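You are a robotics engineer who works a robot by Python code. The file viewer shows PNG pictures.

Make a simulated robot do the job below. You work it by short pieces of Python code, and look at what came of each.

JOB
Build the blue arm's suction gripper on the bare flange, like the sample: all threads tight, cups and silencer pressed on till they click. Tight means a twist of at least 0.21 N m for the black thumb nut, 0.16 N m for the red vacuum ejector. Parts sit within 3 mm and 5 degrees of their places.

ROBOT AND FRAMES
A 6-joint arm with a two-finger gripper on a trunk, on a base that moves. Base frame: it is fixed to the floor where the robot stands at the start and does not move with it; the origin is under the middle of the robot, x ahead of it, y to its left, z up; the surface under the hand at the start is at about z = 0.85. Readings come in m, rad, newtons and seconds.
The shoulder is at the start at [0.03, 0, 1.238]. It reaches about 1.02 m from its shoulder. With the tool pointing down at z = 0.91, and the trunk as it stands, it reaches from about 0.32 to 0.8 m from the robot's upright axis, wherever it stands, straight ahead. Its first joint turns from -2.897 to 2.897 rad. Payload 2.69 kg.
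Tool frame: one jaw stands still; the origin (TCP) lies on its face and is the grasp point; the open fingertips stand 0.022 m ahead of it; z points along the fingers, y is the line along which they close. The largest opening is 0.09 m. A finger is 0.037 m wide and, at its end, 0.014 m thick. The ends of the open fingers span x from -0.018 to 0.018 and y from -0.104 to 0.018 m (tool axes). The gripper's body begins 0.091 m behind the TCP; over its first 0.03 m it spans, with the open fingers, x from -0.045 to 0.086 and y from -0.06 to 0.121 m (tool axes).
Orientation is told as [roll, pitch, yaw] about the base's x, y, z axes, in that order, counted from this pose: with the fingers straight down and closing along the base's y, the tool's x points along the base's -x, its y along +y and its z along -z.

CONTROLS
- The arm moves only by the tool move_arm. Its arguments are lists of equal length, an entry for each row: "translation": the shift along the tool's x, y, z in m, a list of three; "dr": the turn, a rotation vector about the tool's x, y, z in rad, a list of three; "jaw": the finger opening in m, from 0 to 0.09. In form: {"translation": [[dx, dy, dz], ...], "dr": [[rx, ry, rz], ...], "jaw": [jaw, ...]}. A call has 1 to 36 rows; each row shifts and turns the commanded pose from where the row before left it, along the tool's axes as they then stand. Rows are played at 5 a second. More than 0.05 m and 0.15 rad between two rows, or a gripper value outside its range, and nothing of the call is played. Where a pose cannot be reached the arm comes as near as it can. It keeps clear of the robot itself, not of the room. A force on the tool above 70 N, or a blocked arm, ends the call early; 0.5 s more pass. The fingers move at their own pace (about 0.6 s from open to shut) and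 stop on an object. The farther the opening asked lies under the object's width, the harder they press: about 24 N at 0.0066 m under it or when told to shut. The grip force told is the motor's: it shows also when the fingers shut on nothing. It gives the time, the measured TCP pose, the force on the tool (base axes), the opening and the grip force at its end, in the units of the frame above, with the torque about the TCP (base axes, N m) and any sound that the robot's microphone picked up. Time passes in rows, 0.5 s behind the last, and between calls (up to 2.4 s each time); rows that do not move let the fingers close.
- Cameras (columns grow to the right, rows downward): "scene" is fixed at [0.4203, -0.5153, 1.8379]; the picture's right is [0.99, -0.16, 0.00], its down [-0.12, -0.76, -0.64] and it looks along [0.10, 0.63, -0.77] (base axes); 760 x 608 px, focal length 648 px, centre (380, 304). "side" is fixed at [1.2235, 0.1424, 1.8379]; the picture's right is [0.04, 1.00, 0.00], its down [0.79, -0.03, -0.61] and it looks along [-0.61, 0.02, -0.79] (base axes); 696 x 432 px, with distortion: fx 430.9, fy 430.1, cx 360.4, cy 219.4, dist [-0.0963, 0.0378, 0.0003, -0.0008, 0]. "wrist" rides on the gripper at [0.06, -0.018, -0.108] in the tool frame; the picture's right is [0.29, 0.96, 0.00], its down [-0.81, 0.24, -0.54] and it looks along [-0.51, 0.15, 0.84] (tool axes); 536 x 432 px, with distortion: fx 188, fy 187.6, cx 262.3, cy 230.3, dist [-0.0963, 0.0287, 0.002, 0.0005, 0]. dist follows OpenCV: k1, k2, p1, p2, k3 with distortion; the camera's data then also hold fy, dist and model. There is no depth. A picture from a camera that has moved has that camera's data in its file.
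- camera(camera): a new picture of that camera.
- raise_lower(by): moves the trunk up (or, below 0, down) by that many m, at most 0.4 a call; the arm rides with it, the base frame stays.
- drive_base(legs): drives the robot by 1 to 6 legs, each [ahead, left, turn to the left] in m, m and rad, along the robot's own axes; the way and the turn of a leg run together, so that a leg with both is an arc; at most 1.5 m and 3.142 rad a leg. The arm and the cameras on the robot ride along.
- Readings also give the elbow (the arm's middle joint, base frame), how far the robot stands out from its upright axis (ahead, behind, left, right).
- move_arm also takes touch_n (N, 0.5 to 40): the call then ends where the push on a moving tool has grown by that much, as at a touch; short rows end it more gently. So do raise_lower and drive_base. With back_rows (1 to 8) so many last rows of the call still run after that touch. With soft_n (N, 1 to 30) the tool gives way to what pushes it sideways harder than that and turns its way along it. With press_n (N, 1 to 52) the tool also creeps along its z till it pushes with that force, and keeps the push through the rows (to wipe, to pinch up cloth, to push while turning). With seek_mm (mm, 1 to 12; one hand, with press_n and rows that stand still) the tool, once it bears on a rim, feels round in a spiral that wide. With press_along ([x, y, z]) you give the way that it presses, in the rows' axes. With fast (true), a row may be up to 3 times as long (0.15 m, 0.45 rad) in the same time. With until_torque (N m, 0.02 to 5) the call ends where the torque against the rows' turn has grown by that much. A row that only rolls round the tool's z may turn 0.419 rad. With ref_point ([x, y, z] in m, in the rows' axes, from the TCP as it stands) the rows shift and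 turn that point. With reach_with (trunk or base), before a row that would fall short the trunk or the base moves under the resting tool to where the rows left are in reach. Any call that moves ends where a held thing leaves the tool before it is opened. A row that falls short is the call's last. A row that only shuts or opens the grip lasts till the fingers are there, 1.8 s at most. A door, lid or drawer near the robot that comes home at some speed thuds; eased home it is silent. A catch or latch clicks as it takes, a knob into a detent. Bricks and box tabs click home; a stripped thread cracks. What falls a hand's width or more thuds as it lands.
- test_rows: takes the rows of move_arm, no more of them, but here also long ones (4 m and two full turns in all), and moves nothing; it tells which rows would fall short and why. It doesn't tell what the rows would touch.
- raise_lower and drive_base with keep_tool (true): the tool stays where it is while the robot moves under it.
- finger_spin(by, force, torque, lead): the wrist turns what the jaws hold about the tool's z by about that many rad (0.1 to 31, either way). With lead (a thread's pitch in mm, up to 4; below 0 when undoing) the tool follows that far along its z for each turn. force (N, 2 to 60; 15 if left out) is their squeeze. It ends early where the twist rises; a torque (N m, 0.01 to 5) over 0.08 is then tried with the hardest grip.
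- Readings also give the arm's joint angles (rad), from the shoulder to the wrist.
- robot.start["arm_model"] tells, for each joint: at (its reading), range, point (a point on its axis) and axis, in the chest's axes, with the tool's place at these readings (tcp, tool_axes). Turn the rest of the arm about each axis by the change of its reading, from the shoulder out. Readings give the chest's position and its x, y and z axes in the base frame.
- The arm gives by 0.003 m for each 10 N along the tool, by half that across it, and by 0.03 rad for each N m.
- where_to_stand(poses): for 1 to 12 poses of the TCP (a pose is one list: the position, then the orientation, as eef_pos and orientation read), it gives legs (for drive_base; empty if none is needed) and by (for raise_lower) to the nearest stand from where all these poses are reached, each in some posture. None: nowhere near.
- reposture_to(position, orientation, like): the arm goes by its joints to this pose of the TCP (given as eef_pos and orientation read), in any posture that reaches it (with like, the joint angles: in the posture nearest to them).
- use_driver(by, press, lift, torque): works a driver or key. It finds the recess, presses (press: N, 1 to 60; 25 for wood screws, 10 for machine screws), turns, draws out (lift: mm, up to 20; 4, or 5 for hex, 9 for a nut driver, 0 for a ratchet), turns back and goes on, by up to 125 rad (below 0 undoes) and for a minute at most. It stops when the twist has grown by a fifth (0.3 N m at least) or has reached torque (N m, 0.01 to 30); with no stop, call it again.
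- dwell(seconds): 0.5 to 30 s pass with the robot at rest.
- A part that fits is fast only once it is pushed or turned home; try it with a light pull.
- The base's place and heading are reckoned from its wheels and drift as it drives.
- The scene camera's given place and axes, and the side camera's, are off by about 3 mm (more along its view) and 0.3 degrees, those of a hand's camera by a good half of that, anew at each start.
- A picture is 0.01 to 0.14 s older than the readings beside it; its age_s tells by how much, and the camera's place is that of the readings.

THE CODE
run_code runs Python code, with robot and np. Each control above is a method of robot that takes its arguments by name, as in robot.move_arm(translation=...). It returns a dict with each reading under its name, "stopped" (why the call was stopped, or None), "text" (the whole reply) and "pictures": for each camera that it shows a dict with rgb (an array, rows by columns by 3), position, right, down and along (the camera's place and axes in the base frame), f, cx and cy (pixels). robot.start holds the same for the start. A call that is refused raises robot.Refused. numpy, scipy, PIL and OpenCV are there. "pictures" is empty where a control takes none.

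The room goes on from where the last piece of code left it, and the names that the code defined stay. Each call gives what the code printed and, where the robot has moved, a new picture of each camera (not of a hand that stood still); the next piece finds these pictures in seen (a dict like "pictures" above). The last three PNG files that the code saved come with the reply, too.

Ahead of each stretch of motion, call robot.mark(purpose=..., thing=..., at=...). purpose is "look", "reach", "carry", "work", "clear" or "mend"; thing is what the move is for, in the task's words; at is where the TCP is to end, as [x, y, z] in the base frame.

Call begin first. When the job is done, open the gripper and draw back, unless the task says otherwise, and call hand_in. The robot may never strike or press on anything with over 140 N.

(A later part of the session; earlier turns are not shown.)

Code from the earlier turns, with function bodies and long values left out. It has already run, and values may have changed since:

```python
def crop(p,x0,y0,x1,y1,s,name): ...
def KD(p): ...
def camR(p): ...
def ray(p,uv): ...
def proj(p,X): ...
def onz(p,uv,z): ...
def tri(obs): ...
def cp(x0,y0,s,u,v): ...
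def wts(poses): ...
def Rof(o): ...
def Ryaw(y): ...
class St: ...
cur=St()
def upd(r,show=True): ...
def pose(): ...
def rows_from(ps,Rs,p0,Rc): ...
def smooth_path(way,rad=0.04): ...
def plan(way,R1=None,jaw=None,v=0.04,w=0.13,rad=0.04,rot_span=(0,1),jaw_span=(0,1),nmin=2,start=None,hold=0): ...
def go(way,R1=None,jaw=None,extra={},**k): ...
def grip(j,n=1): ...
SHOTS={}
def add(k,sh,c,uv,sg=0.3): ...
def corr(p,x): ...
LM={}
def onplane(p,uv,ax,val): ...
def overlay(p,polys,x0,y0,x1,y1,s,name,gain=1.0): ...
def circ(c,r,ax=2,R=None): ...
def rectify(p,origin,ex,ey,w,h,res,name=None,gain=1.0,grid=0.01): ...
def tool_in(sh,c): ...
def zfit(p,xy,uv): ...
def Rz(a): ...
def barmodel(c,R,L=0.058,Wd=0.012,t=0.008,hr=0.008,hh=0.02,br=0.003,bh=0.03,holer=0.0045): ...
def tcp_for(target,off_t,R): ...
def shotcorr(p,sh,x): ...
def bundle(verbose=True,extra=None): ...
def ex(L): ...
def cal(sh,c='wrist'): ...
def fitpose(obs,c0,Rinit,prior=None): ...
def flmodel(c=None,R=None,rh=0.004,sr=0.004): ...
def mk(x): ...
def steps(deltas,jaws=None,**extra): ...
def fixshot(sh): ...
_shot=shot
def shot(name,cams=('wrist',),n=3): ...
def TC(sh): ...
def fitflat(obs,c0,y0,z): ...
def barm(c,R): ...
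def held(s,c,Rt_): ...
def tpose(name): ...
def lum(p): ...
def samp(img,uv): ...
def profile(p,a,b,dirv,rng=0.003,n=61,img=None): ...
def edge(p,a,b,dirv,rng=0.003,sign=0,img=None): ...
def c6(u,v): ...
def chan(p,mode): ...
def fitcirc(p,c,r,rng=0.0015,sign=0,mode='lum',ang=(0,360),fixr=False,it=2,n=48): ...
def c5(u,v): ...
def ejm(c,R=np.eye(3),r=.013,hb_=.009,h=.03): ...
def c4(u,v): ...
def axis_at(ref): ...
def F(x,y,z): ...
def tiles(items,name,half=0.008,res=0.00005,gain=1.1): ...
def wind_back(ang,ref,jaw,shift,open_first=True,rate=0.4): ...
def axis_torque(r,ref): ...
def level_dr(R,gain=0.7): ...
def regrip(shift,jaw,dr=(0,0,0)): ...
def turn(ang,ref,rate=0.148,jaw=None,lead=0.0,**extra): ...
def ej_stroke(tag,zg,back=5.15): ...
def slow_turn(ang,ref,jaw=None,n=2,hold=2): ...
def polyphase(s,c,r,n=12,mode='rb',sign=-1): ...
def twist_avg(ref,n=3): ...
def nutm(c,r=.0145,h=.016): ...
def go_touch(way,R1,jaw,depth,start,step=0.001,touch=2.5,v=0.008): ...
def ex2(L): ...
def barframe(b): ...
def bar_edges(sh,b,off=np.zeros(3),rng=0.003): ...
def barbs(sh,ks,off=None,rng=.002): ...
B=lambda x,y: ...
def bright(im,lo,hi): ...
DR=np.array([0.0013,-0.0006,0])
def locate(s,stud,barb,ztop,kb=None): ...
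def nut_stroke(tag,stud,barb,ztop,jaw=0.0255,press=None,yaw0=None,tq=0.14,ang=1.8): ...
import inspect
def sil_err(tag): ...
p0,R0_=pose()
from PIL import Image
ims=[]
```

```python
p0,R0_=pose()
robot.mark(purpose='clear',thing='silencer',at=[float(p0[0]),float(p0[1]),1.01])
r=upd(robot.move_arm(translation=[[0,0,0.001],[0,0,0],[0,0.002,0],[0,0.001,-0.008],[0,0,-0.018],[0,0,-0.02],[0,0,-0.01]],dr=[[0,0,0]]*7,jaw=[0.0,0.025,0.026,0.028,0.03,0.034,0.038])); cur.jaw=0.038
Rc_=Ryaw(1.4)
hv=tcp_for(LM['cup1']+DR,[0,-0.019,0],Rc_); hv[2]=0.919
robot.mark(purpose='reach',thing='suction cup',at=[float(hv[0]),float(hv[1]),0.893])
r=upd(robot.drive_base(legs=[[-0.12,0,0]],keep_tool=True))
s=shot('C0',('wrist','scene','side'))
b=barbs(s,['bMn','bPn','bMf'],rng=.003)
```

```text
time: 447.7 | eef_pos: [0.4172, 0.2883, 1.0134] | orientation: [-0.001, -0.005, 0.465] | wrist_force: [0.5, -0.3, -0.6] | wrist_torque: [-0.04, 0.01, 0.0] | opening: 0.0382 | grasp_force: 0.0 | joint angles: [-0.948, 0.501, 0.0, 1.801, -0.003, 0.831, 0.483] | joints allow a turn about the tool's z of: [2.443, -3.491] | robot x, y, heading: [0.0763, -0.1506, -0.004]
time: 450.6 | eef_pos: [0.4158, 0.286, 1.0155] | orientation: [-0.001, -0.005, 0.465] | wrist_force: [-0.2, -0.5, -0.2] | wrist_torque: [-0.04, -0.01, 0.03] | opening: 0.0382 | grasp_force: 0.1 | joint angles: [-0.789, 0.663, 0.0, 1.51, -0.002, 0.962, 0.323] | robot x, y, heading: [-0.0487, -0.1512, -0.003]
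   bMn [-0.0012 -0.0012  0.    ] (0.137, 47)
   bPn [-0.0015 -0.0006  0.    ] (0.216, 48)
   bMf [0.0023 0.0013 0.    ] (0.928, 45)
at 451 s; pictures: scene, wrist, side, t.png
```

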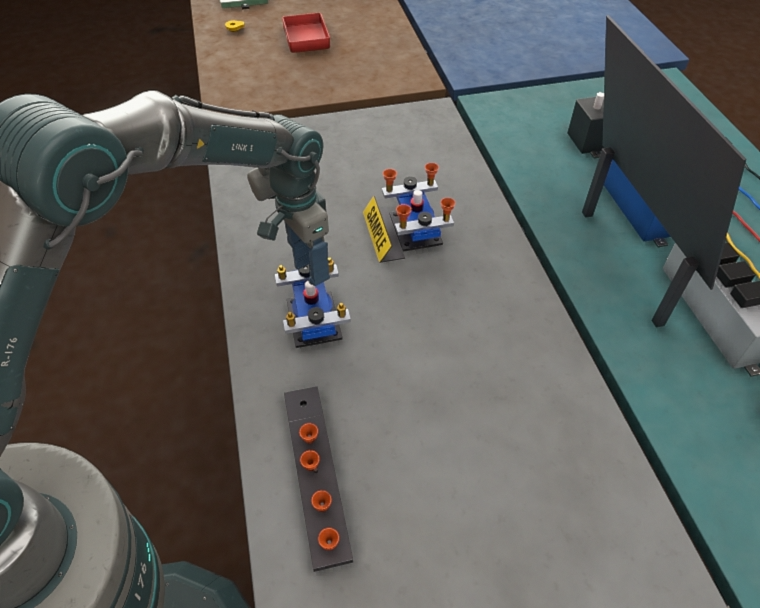

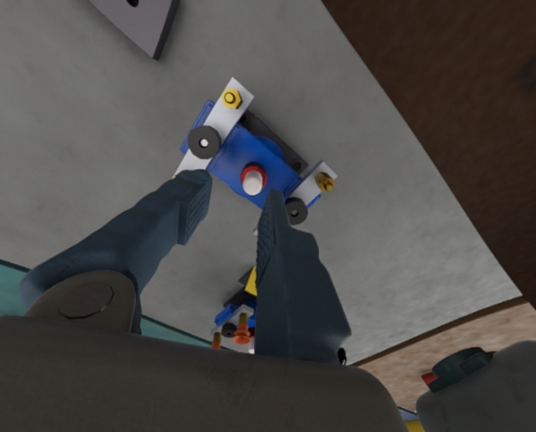

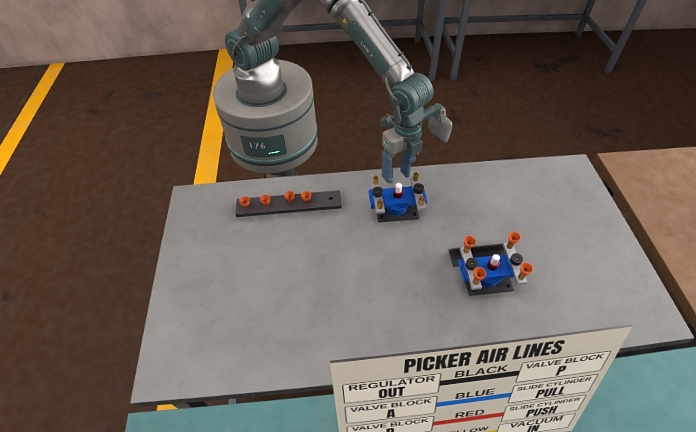

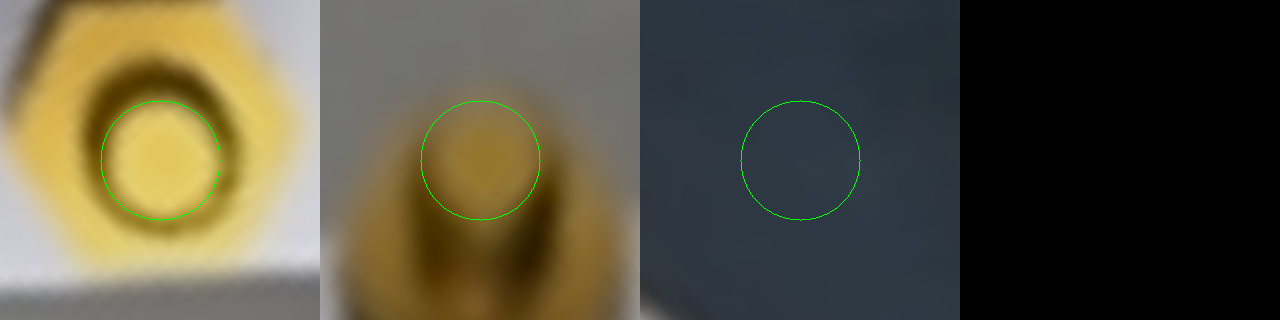

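```python
DR=np.array([-0.0013,-0.0009,0])
hv=tcp_for(LM['cup1']+DR,[0,-0.019,0],Rc_); hv[2]=0.919
r=go([[hv[0]+0.005,hv[1]+0.05,1.0],[hv[0],hv[1],0.96],hv],Rc_,0.041,v=0.042,rad=0.035,hold=1)
s=shot('C1'); w_=cal(s)
fc=fitcirc(w_,np.r_[(LM['cup1']+DR)[:2],0.888],.015,rng=.003,sign=-1,mode='r'); print(fc, s['R'].T@(fc[0]-s['eef']))
def cupview(p,c,name,ax=np.array([0,0,-1.]),gain=1.3):
    uv=proj(p,c)[0]; x,y=int(uv[0]),int(uv[1])
    overlay(p,[(circ(c,.0151),(0,255,0)),(circ(c+0.011*ax,.013),(0,255,255)),(circ(c+0.026*ax,.0085),(255,255,0))],x-55,y-55,x+55,y+45,9,name,gain)
cupview(w_,fc[0],'a.png')
for k in ['cup2','cup3','cup4']:
    try: print(k,fitcirc(w_,np.r_[(LM[k]+DR)[:2],0.888],.015,rng=.003,sign=-1,mode='r'))
    except Exception as ex: print(k,ex)
```

```text
time: 453.4 | eef_pos: [0.3701, 0.0168, 0.917] | orientation: [0.003, 0.005, 1.398] | wrist_force: [0.7, 0.0, -0.2] | wrist_torque: [0.03, -0.01, -0.01] | opening: 0.0411 | grasp_force: 0.0 | joint angles: [-0.41, 0.49, 0.0, 2.21, -0.005, 0.445, -0.986] | joints allow a turn about the tool's z of: [4.014, -1.92] | robot x, y, heading: [-0.0485, -0.1512, -0.003]
(array([0.3908, 0.014 , 0.888 ]), np.float64(0.0152), 0.019, 48) [-0.0013 -0.02    0.0292]
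cup2 (array([ 0.3881, -0.0356,  0.888 ]), np.float64(0.01512), 0.004, 48)
cup3 (array([ 0.3993, -0.1053,  0.888 ]), np.float64(0.01458), 1.12, 23)
cup4 (array([ 0.4281, -0.1669,  0.888 ]), np.float64(0.03512), 0.506, 13)
at 453 s; pictures: scene, wrist, side, a.png
```

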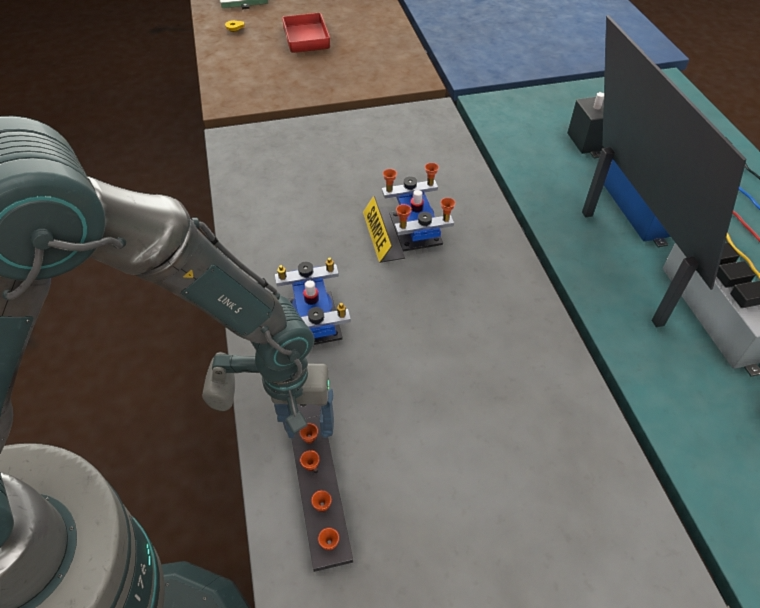

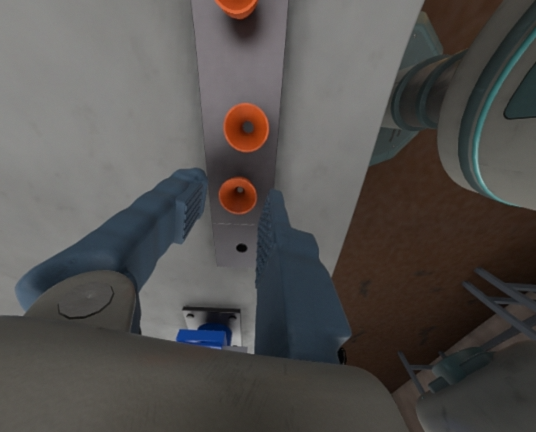

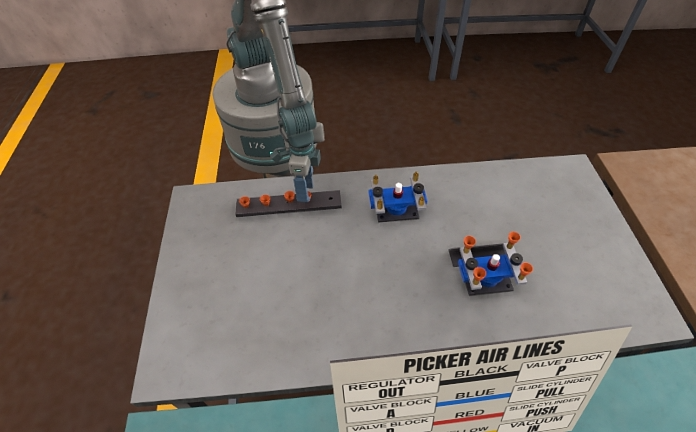

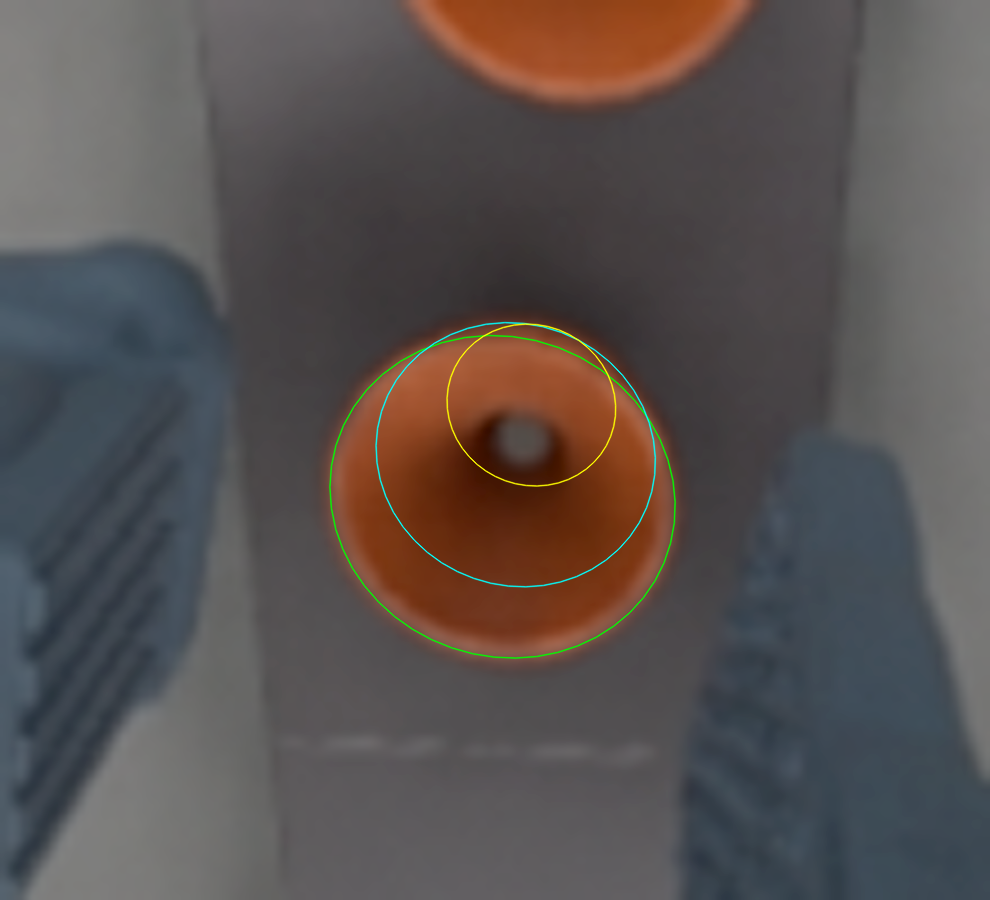

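```python
def cup_down(c,s,R,z=0.8925):
    tg=tcp_for(c,[0,-0.017,0],R); tg[2]=z
    mid=tcp_for(c,[0,-0.0185,0],R); mid[2]=0.906
    r=go([mid,tg],R,0.038,v=0.008,rad=0.008,start=(s['eef'],s['R']),extra=dict(touch_n=3.0))
    return r
c1=fc[0].copy()
r=cup_down(c1,s,Rc_)
s=shot('C2'); w_=cal(s)
fc=fitcirc(w_,c1,.015,rng=.003,sign=-1,mode='r'); ct=s['R'].T@(fc[0]-s['eef']); print(fc,ct)
cupview(w_,fc[0],'a.png')
```

```text
time: 455.2 | eef_pos: [0.3754, 0.0189, 0.8933] | orientation: [-0.005, -0.003, 1.398] | wrist_force: [0.3, 0.7, 1.4] | wrist_torque: [0.03, 0.02, -0.01] | opening: 0.0381 | grasp_force: 0.1 | joint angles: [-0.407, 0.55, 0.0, 2.203, 0.0, 0.38, -0.993] | joints allow a turn about the tool's z of: [4.014, -1.92] | robot x, y, heading: [-0.0485, -0.1512, -0.003]
(array([0.3906, 0.0156, 0.888 ]), np.float64(0.01519), 0.123, 48) [ 0.0005 -0.015   0.0057]
at 455 s; pictures: scene, wrist, side, a.png
```

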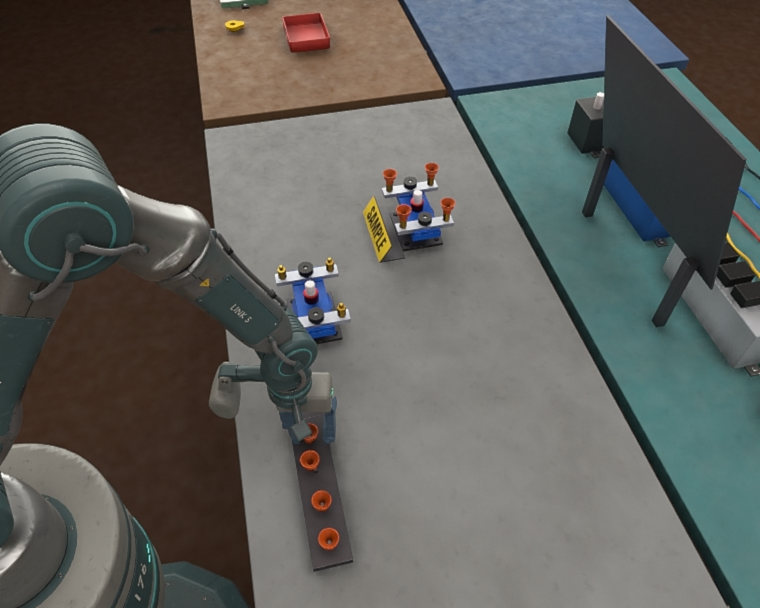

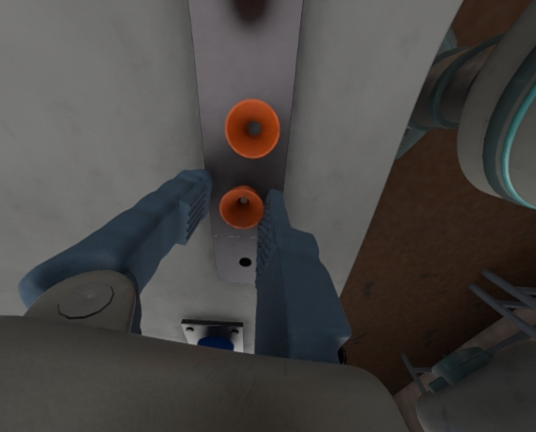

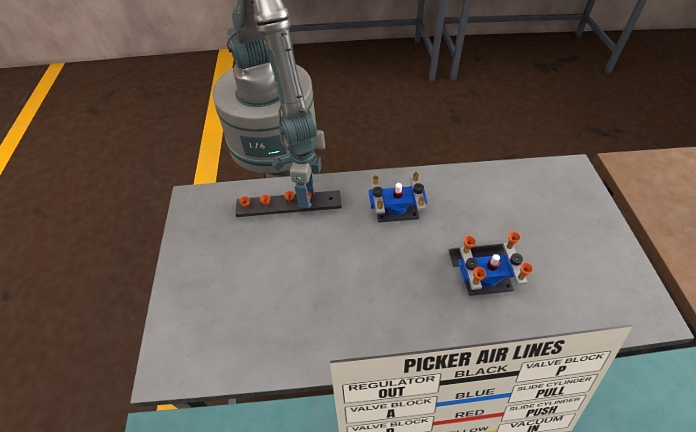

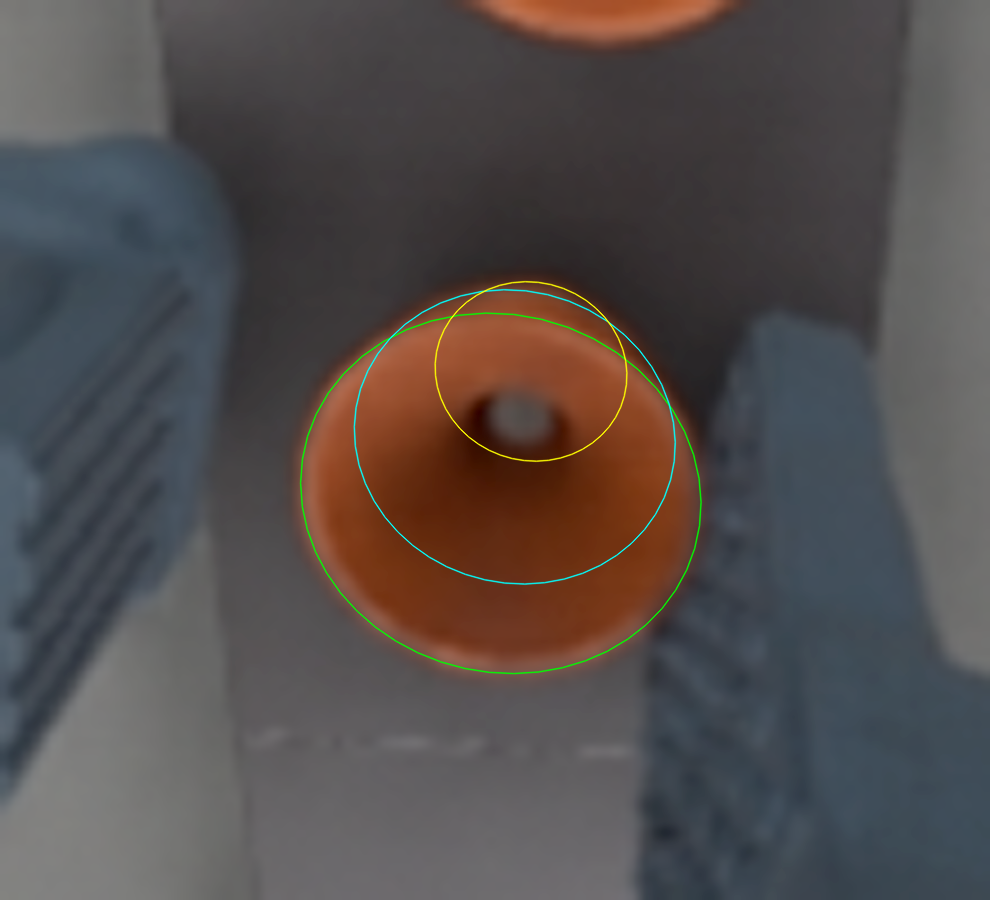

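```python
r=upd(robot.move_arm(translation=[[0,0.0002,0.001],[0,0,0],[0,0,0]],dr=[[0,0,0]]*3,jaw=[0.034,0.030,0.0255])); cur.jaw=0.0255
s=shot('C3'); w_=cal(s)
fc=fitcirc(w_,c1,.015,rng=.003,sign=-1,mode='r'); ct=s['R'].T@(fc[0]-s['eef']); print(fc,ct)
cupview(w_,fc[0],'a.png')
```

```text
time: 456.3 | eef_pos: [0.3743, 0.0193, 0.8931] | orientation: [-0.004, -0.002, 1.407] | wrist_force: [0.6, 0.5, 0.4] | mean force: [0.42, -0.04, 0.11] | wrist_torque: [0.0, 0.01, 0.04] | opening: 0.0266 | grasp_force: 3.5 | joint angles: [-0.408, 0.552, 0.0, 2.201, -0.003, 0.382, -0.998] | joints allow a turn about the tool's z of: [4.014, -1.92] | robot x, y, heading: [-0.0485, -0.1512, -0.003]
(array([0.3896, 0.0157, 0.888 ]), np.float64(0.01531), 0.134, 48) [ 0.0004 -0.0141  0.0055]
at 456 s; pictures: scene, wrist, side, a.png
```

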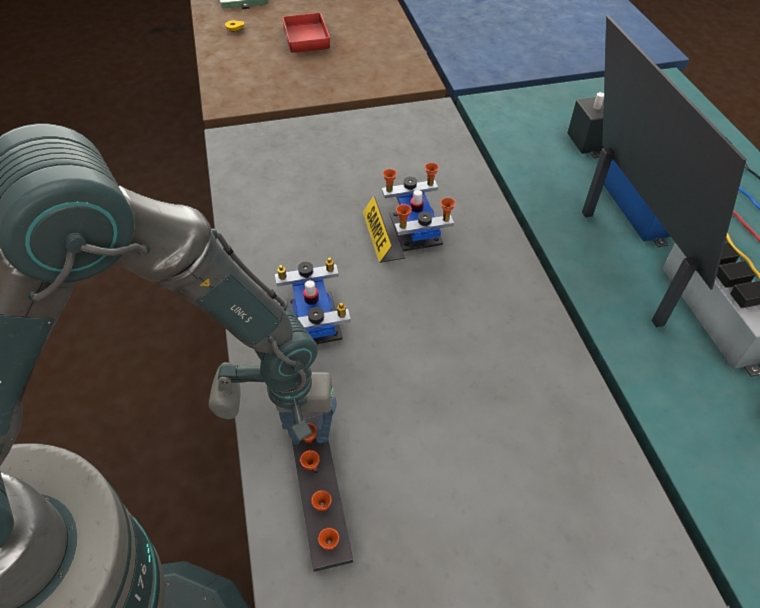

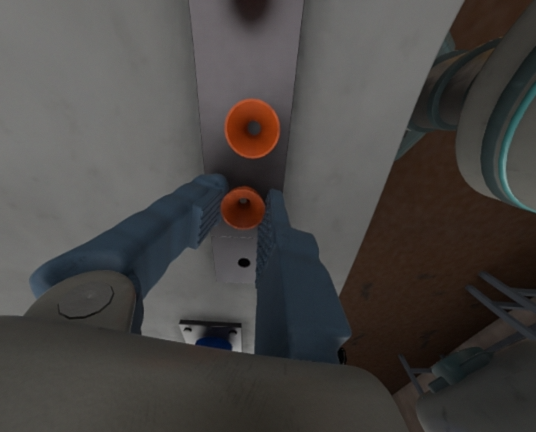

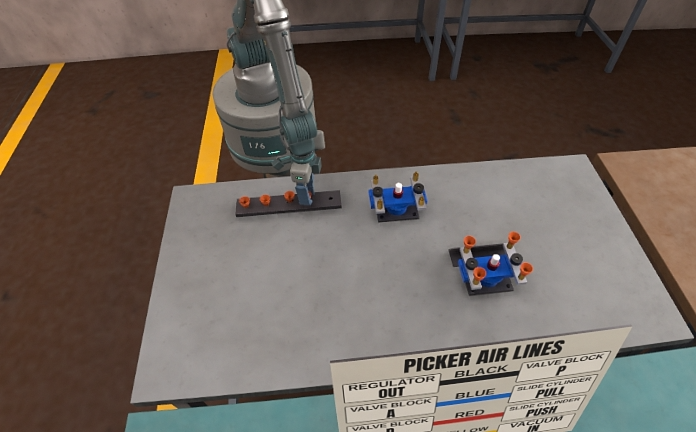

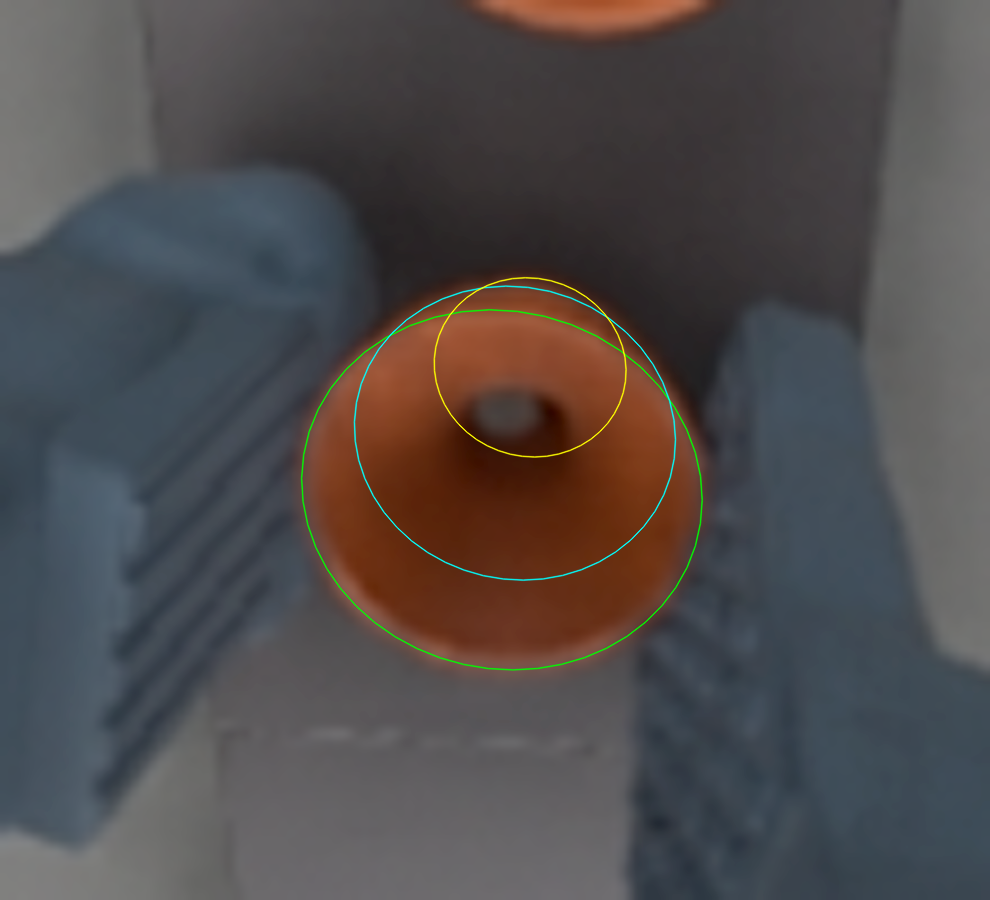

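```python
r=grip(0.0)
s=shot('C4'); t_=TC(s)
f=fitcirc(t_,ct,.015,rng=.003,sign=-1,mode='r'); print(f)
cupview(t_,f[0],'b.png',ax=np.array([0,0,1.]))
assert np.linalg.norm(f[0]-ct)<0.001 and abs(r['opening']-0.026)<0.0015
ct=f[0].copy()
def cup_carry(k,ct,R,zc=1.025):
    cbt=ct+[0,0,0.026]
    hv=tcp_for(LM[k]+DR+[0,0,0.005],cbt,R)
    p0,_=pose()
    robot.mark(purpose='carry',thing='suction cup',at=[float(hv[0]),float(hv[1]),0.974])
    d=hv-p0; d[2]=0
    way=[[p0[0],p0[1],0.95],[p0[0]+0.4*d[0],min(p0[1]+0.5*d[1],0.15),zc],[hv[0],hv[1],zc],hv]
    return go(way,R,0.0,v=0.038,rad=0.03,rot_span=(0.15,0.85),hold=1)
r=cup_carry('bPf',ct,Rc_)
s=shot('C5',('wrist','scene')); w_=cal(s); t_=TC(s)
b=barbs(s,['bPn','bMn','bMf'],rng=.003)
f=fitcirc(t_,ct,.015,rng=.003,sign=-1,mode='r'); print(f)
cupview(t_,f[0],'a.png',ax=np.array([0,0,1.]))
print('bottom',s['eef']+s['R']@(f[0]+[0,0,0.026]),'barb',LM['bPf'])
```

```text
time: 457.1 | eef_pos: [0.3746, 0.0192, 0.8931] | orientation: [-0.004, -0.004, 1.407] | wrist_force: [1.7, -1.7, 0.7] | mean force: [0.83, -0.24, 0.42] | wrist_torque: [-0.01, -0.06, 0.01] | opening: 0.0259 | grasp_force: 21.7 | joint angles: [-0.407, 0.552, 0.0, 2.203, 0.002, 0.379, -1.004] | joints allow a turn about the tool's z of: [4.014, -1.92] | robot x, y, heading: [-0.0485, -0.1512, -0.003]
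(array([ 0.0003, -0.0137,  0.0055]), np.float64(0.01532), 0.125, 48)
time: 460.5 | eef_pos: [0.4524, 0.3374, 0.9887] | orientation: [0.002, 0.001, 1.395] | wrist_force: [-0.1, -0.6, 0.9] | wrist_torque: [-0.04, 0.01, 0.0] | opening: 0.0259 | grasp_force: 21.3 | joint angles: [-0.806, 0.84, 0.0, 1.248, 0.0, 1.052, -0.592] | joints allow a turn about the tool's z of: [3.491, -2.269] | robot x, y, heading: [-0.0485, -0.1512, -0.003]
   bPn [-0.0003 -0.0002  0.    ] (0.416, 29)
   bMn [-0.0003  0.0008  0.    ] (0.169, 36)
   bMf [0.0001 0.0005 0.    ] (0.141, 42)
(array([ 0.    , -0.0137,  0.0055]), np.float64(0.01539), 0.153, 40)
bottom [0.4658 0.3353 0.9569] barb [0.4645 0.3375 0.9532]
at 460 s; pictures: scene, wrist, side, b.png, t.png, a.png
```

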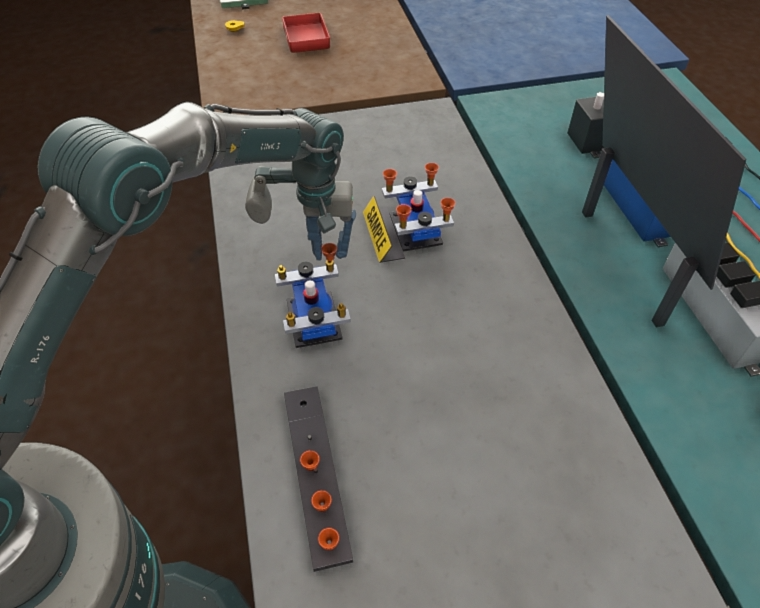

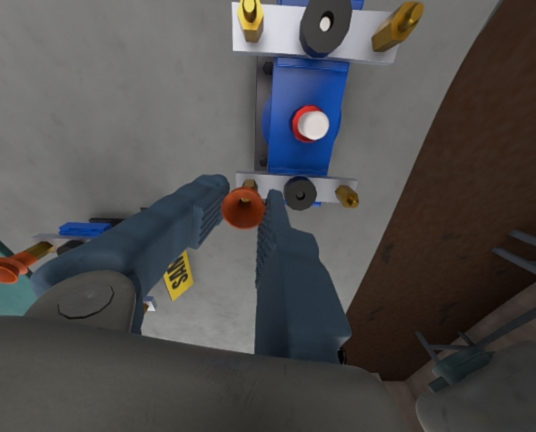

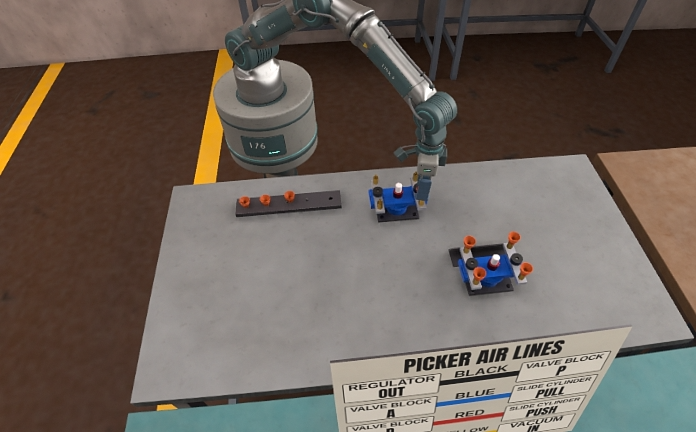

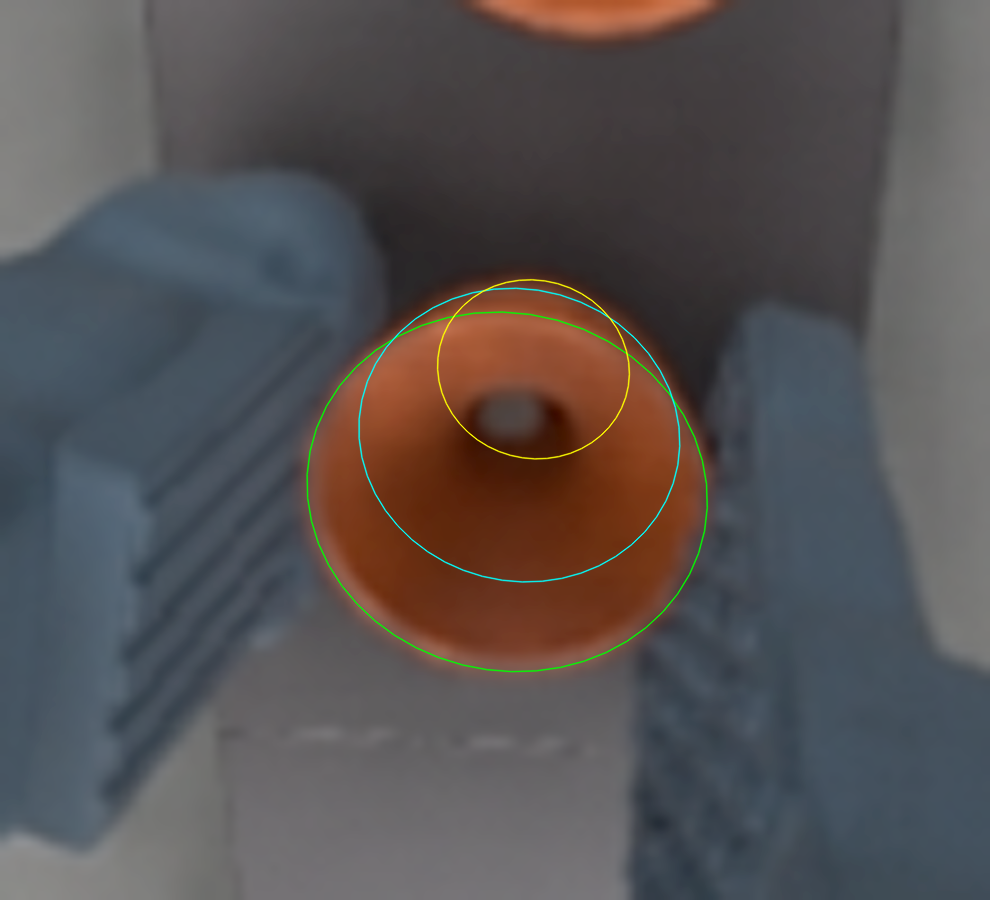

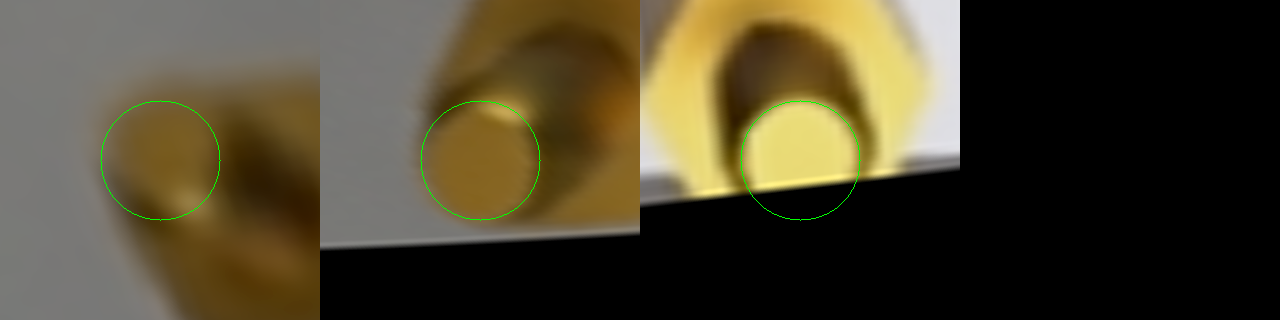

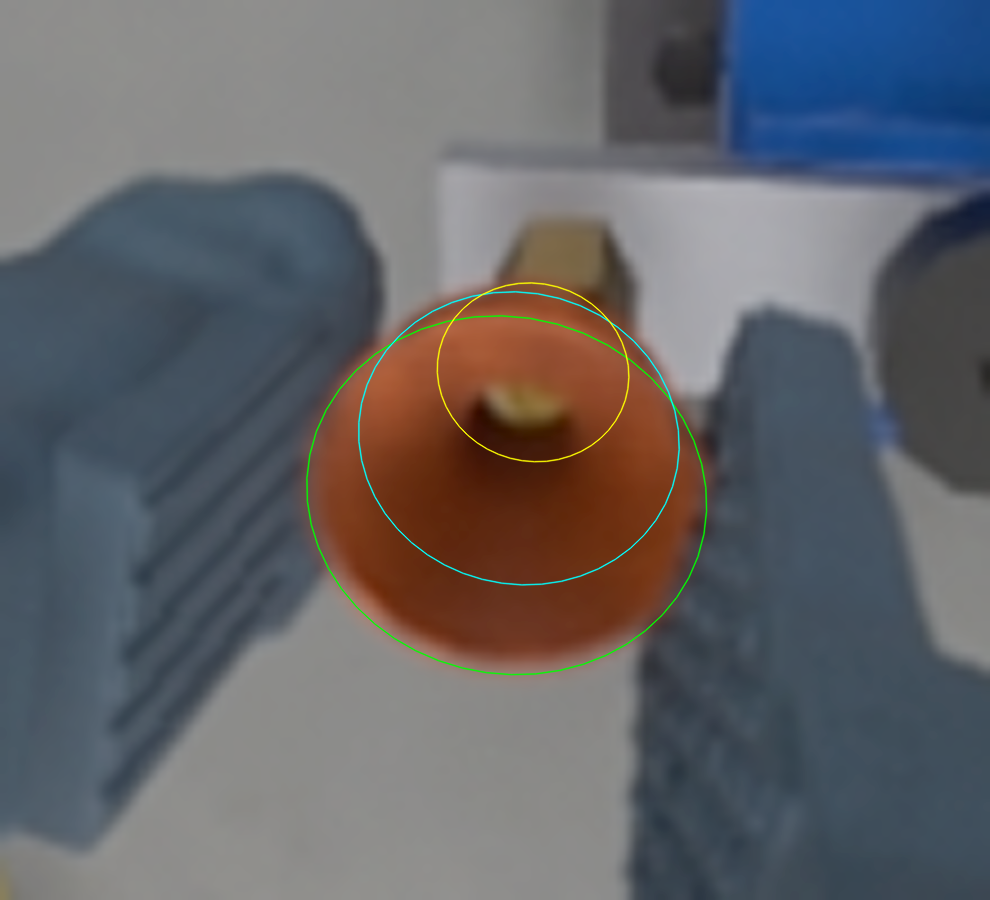

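```python
def bar_off(s,k,off=None):
    off=DR.copy() if off is None else off.copy()
    w_=cal(s); sg=1 if k[2]=='f' else -1
    for rng in (.003,.0012):
        c,R=barframe(k[1]); c=c+off; B=lambda x,y:c+R@[sg*x,y,0]
        e0=edge(w_,B(.059,-.010),B(.059,-.003),-sg*R[:,0],sign=1,rng=rng)
        e1=edge(w_,B(.057,-.012),B(.035,-.012),R[:,1],sign=1,rng=rng)
        off=off+R@np.array([-sg*e0[0],e1[0],0])/1000
    off=off+R@np.array([-sg*0.08,0.18,0])/1000
    print('  bar off',off*1000,e0,e1); return off
ob=bar_off(s,'bPf',np.zeros(3))
off=(ob+np.mean([b[k][0]-LM[k] for k in b],0))/2
assert np.linalg.norm(ob-off)<0.0008
cbt=np.array([0.0002,-0.0137,0.0315])
d=LM['bPf']+off-(s['eef']+s['R']@cbt); d[2]=0; print(d)
r=steps([d*0.6,d*0.4+[0,0,-0.0003]]+[[0,0,-0.001]]*17,touch_n=4.0)
s=shot('C6'); t_=TC(s)
ob=bar_off(s,'bPf',np.zeros(3)); print('err',(LM['bPf']+ob-(s['eef']+s['R']@cbt))*1000)
f=fitcirc(t_,ct,.015,rng=.003,sign=-1,mode='r'); print(f)
cupview(t_,f[0],'a.png',ax=np.array([0,0,1.]))
```

```text
bar off [0.0258 1.3435 0.    ] (0.03, 0.67) (-0.01, 1.2)
[-0.0013  0.0032  0.    ]
time: 465.0 | eef_pos: [0.45, 0.3414, 0.9736] | orientation: [0.006, 0.002, 1.398] | wrist_force: [1.8, 2.2, -1.9] | wrist_torque: [0.03, 0.09, 0.05] | opening: 0.0259 | grasp_force: 21.7 | joint angles: [-0.81, 0.864, 0.0, 1.246, 0.003, 1.031, -0.592] | joints allow a turn about the tool's z of: [3.491, -2.269] | robot x, y, heading: [-0.0484, -0.1512, -0.003] | heard: snap | stopped in row 19: the force on the tool changed by as much as was asked; the commanded pose now lies on the row's line, as far along as the tool got
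  bar off [-0.6174  0.1161  0.    ] (0.0, 0.77) (-0.01, 1.31)
err [-0.3126 -0.84   11.6757]
(array([ 0.0001, -0.0137,  0.0055]), np.float64(0.01538), 0.157, 37)
at 465 s; pictures: scene, wrist, side, a.png
```

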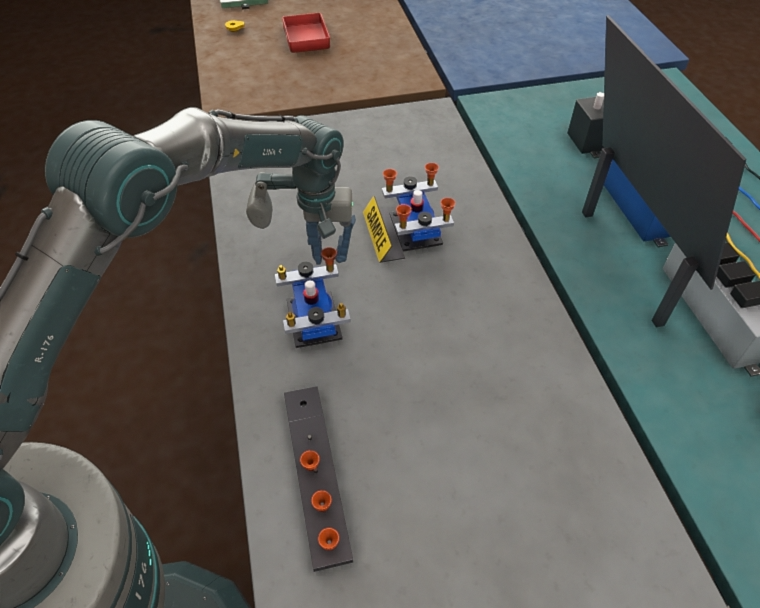

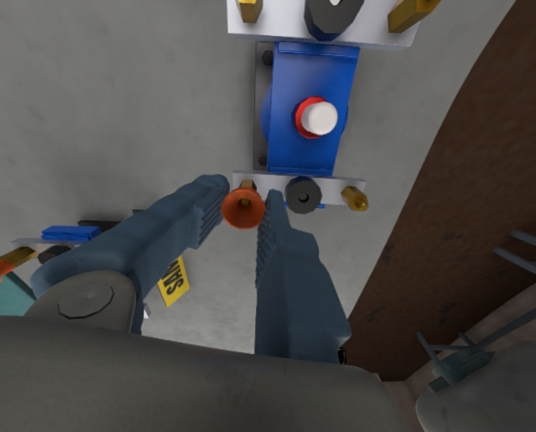

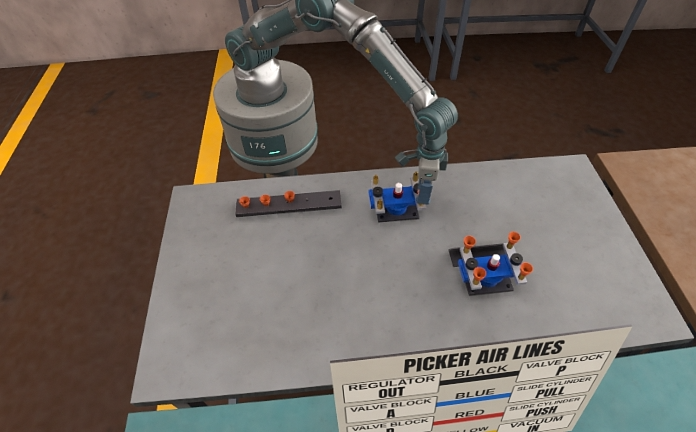

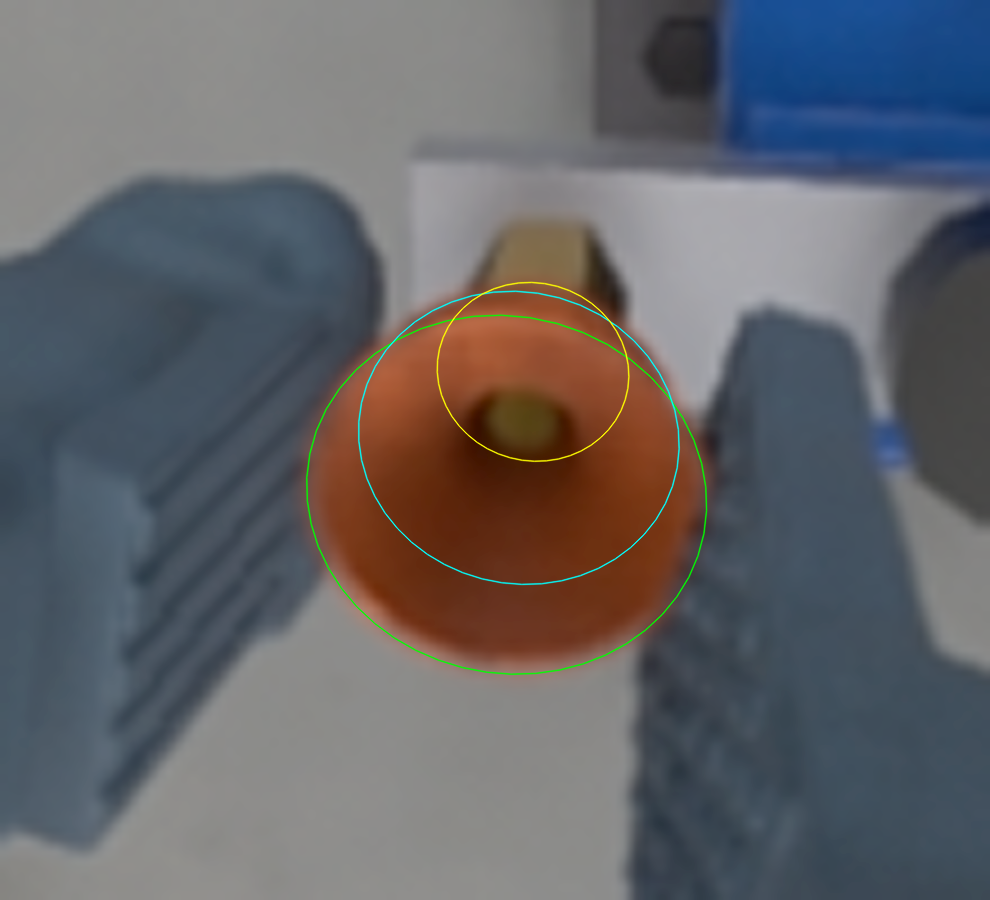

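```python
def pull_check():
    p0,_=pose(); f0=cur.r['wrist_force'][2]
    robot.mark(purpose='work',thing='suction cup',at=[float(x) for x in p0])
    up=float(np.clip((f0+5.0)*0.0004,0.0012,0.005))
    r=steps([[0,0,up],[0,0,0],[0,0,0]])
    fz=r['mean force'][2] if 'mean force' in r else r['wrist_force'][2]
    print('  pull',fz,'rise',r['eef_pos'][2]-p0[2]); return fz<-2.2
def next_cup(k,R,tag):
    p0,R0_=pose()
    robot.mark(purpose='clear',thing='suction cup',at=[float(p0[0]),float(p0[1]),1.02])
    r=upd(robot.move_arm(translation=[[0,0,0.0012],[0,0,0]],dr=[[0,0,0]]*2,jaw=[0.0,0.037])); cur.jaw=0.037
    p0,R0_=pose(); up=p0+R0_@np.array([0,0.003,0])
    hv=tcp_for(LM[k]+[-0.0003,-0.0005,0],[0,-0.019,0],R); hv[2]=0.919
    robot.mark(purpose='reach',thing='suction cup',at=[float(hv[0]),float(hv[1]),0.893])
    rows=plan([[up[0],up[1],1.03],[hv[0]+0.35*(up[0]-hv[0]),min(0.13,hv[1]+0.17),1.025],[hv[0],hv[1],0.965],hv],R,0.041,v=0.042,rad=0.025,start=(up,R0_),jaw_span=(0.3,0.7),rot_span=(0.15,0.85),hold=1)
    rows['translation']=[[0,0.003,0]]+rows['translation']; rows['dr']=[[0,0,0]]+rows['dr']; rows['jaw']=[0.037]+rows['jaw']
    r=upd(robot.move_arm(**rows)); cur.jaw=0.041
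    s=shot(tag); w_=cal(s)
    fc=fitcirc(w_,np.r_[LM[k][:2],0.888],.015,rng=.003,sign=-1,mode='r'); print(fc, s['R'].T@(fc[0]-s['eef']))
    cupview(w_,fc[0],'a.png')
    return s,fc
print([k for k in cur.r.keys()])
if pull_check():
    s,fc=next_cup('cup2',Rc_,'D1')
```

```text
['stopped', 'text', 'time', 'eef_pos', 'orientation', 'wrist_force', 'wrist_torque', 'opening', 'grasp_force', 'joint angles', 'elbow', "joints allow a turn about the tool's z of", 'trunk travel left (down, up)', 'robot x, y, heading', 'stands out', 'chest position', 'chest axes', 'heard', 'stopped in row 19', 'pictures']
time: 465.7 | eef_pos: [0.45, 0.3413, 0.9736] | orientation: [0.006, 0.002, 1.398] | wrist_force: [2.7, 3.4, -4.7] | mean force: [2.11, 2.9, -4.97] | wrist_torque: [0.04, 0.16, 0.06] | opening: 0.0259 | grasp_force: 22.1 | joint angles: [-0.81, 0.862, 0.0, 1.248, 0.005, 1.03, -0.592] | joints allow a turn about the tool's z of: [3.491, -2.269] | robot x, y, heading: [-0.0485, -0.1512, -0.003]
  pull -4.97 rise 0.0
time: 466.4 | eef_pos: [0.4487, 0.3404, 0.974] | orientation: [0.0, 0.002, 1.399] | wrist_force: [-1.0, -0.8, 0.5] | wrist_torque: [0.01, 0.01, -0.01] | opening: 0.0372 | grasp_force: 0.1 | joint angles: [-0.812, 0.859, 0.0, 1.251, -0.002, 1.028, -0.586] | joints allow a turn about the tool's z of: [3.491, -2.269] | robot x, y, heading: [-0.0485, -0.1512, -0.003]
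time: 470.3 | eef_pos: [0.3704, -0.031, 0.9175] | orientation: [0.007, -0.004, 1.4] | wrist_force: [-0.5, 0.0, 1.3] | wrist_torque: [-0.02, 0.0, 0.01] | opening: 0.04 | grasp_force: 0.1 | joint angles: [-0.297, 0.464, 0.0, 2.26, 0.016, 0.419, -1.117] | joints allow a turn about the tool's z of: [4.014, -1.92] | robot x, y, heading: [-0.0485, -0.1512, -0.003]
(array([ 0.3886, -0.0345,  0.888 ]), np.float64(0.01526), 0.131, 48) [-0.     -0.0178  0.0301]
at 470 s; pictures: scene, wrist, side, a.png
```

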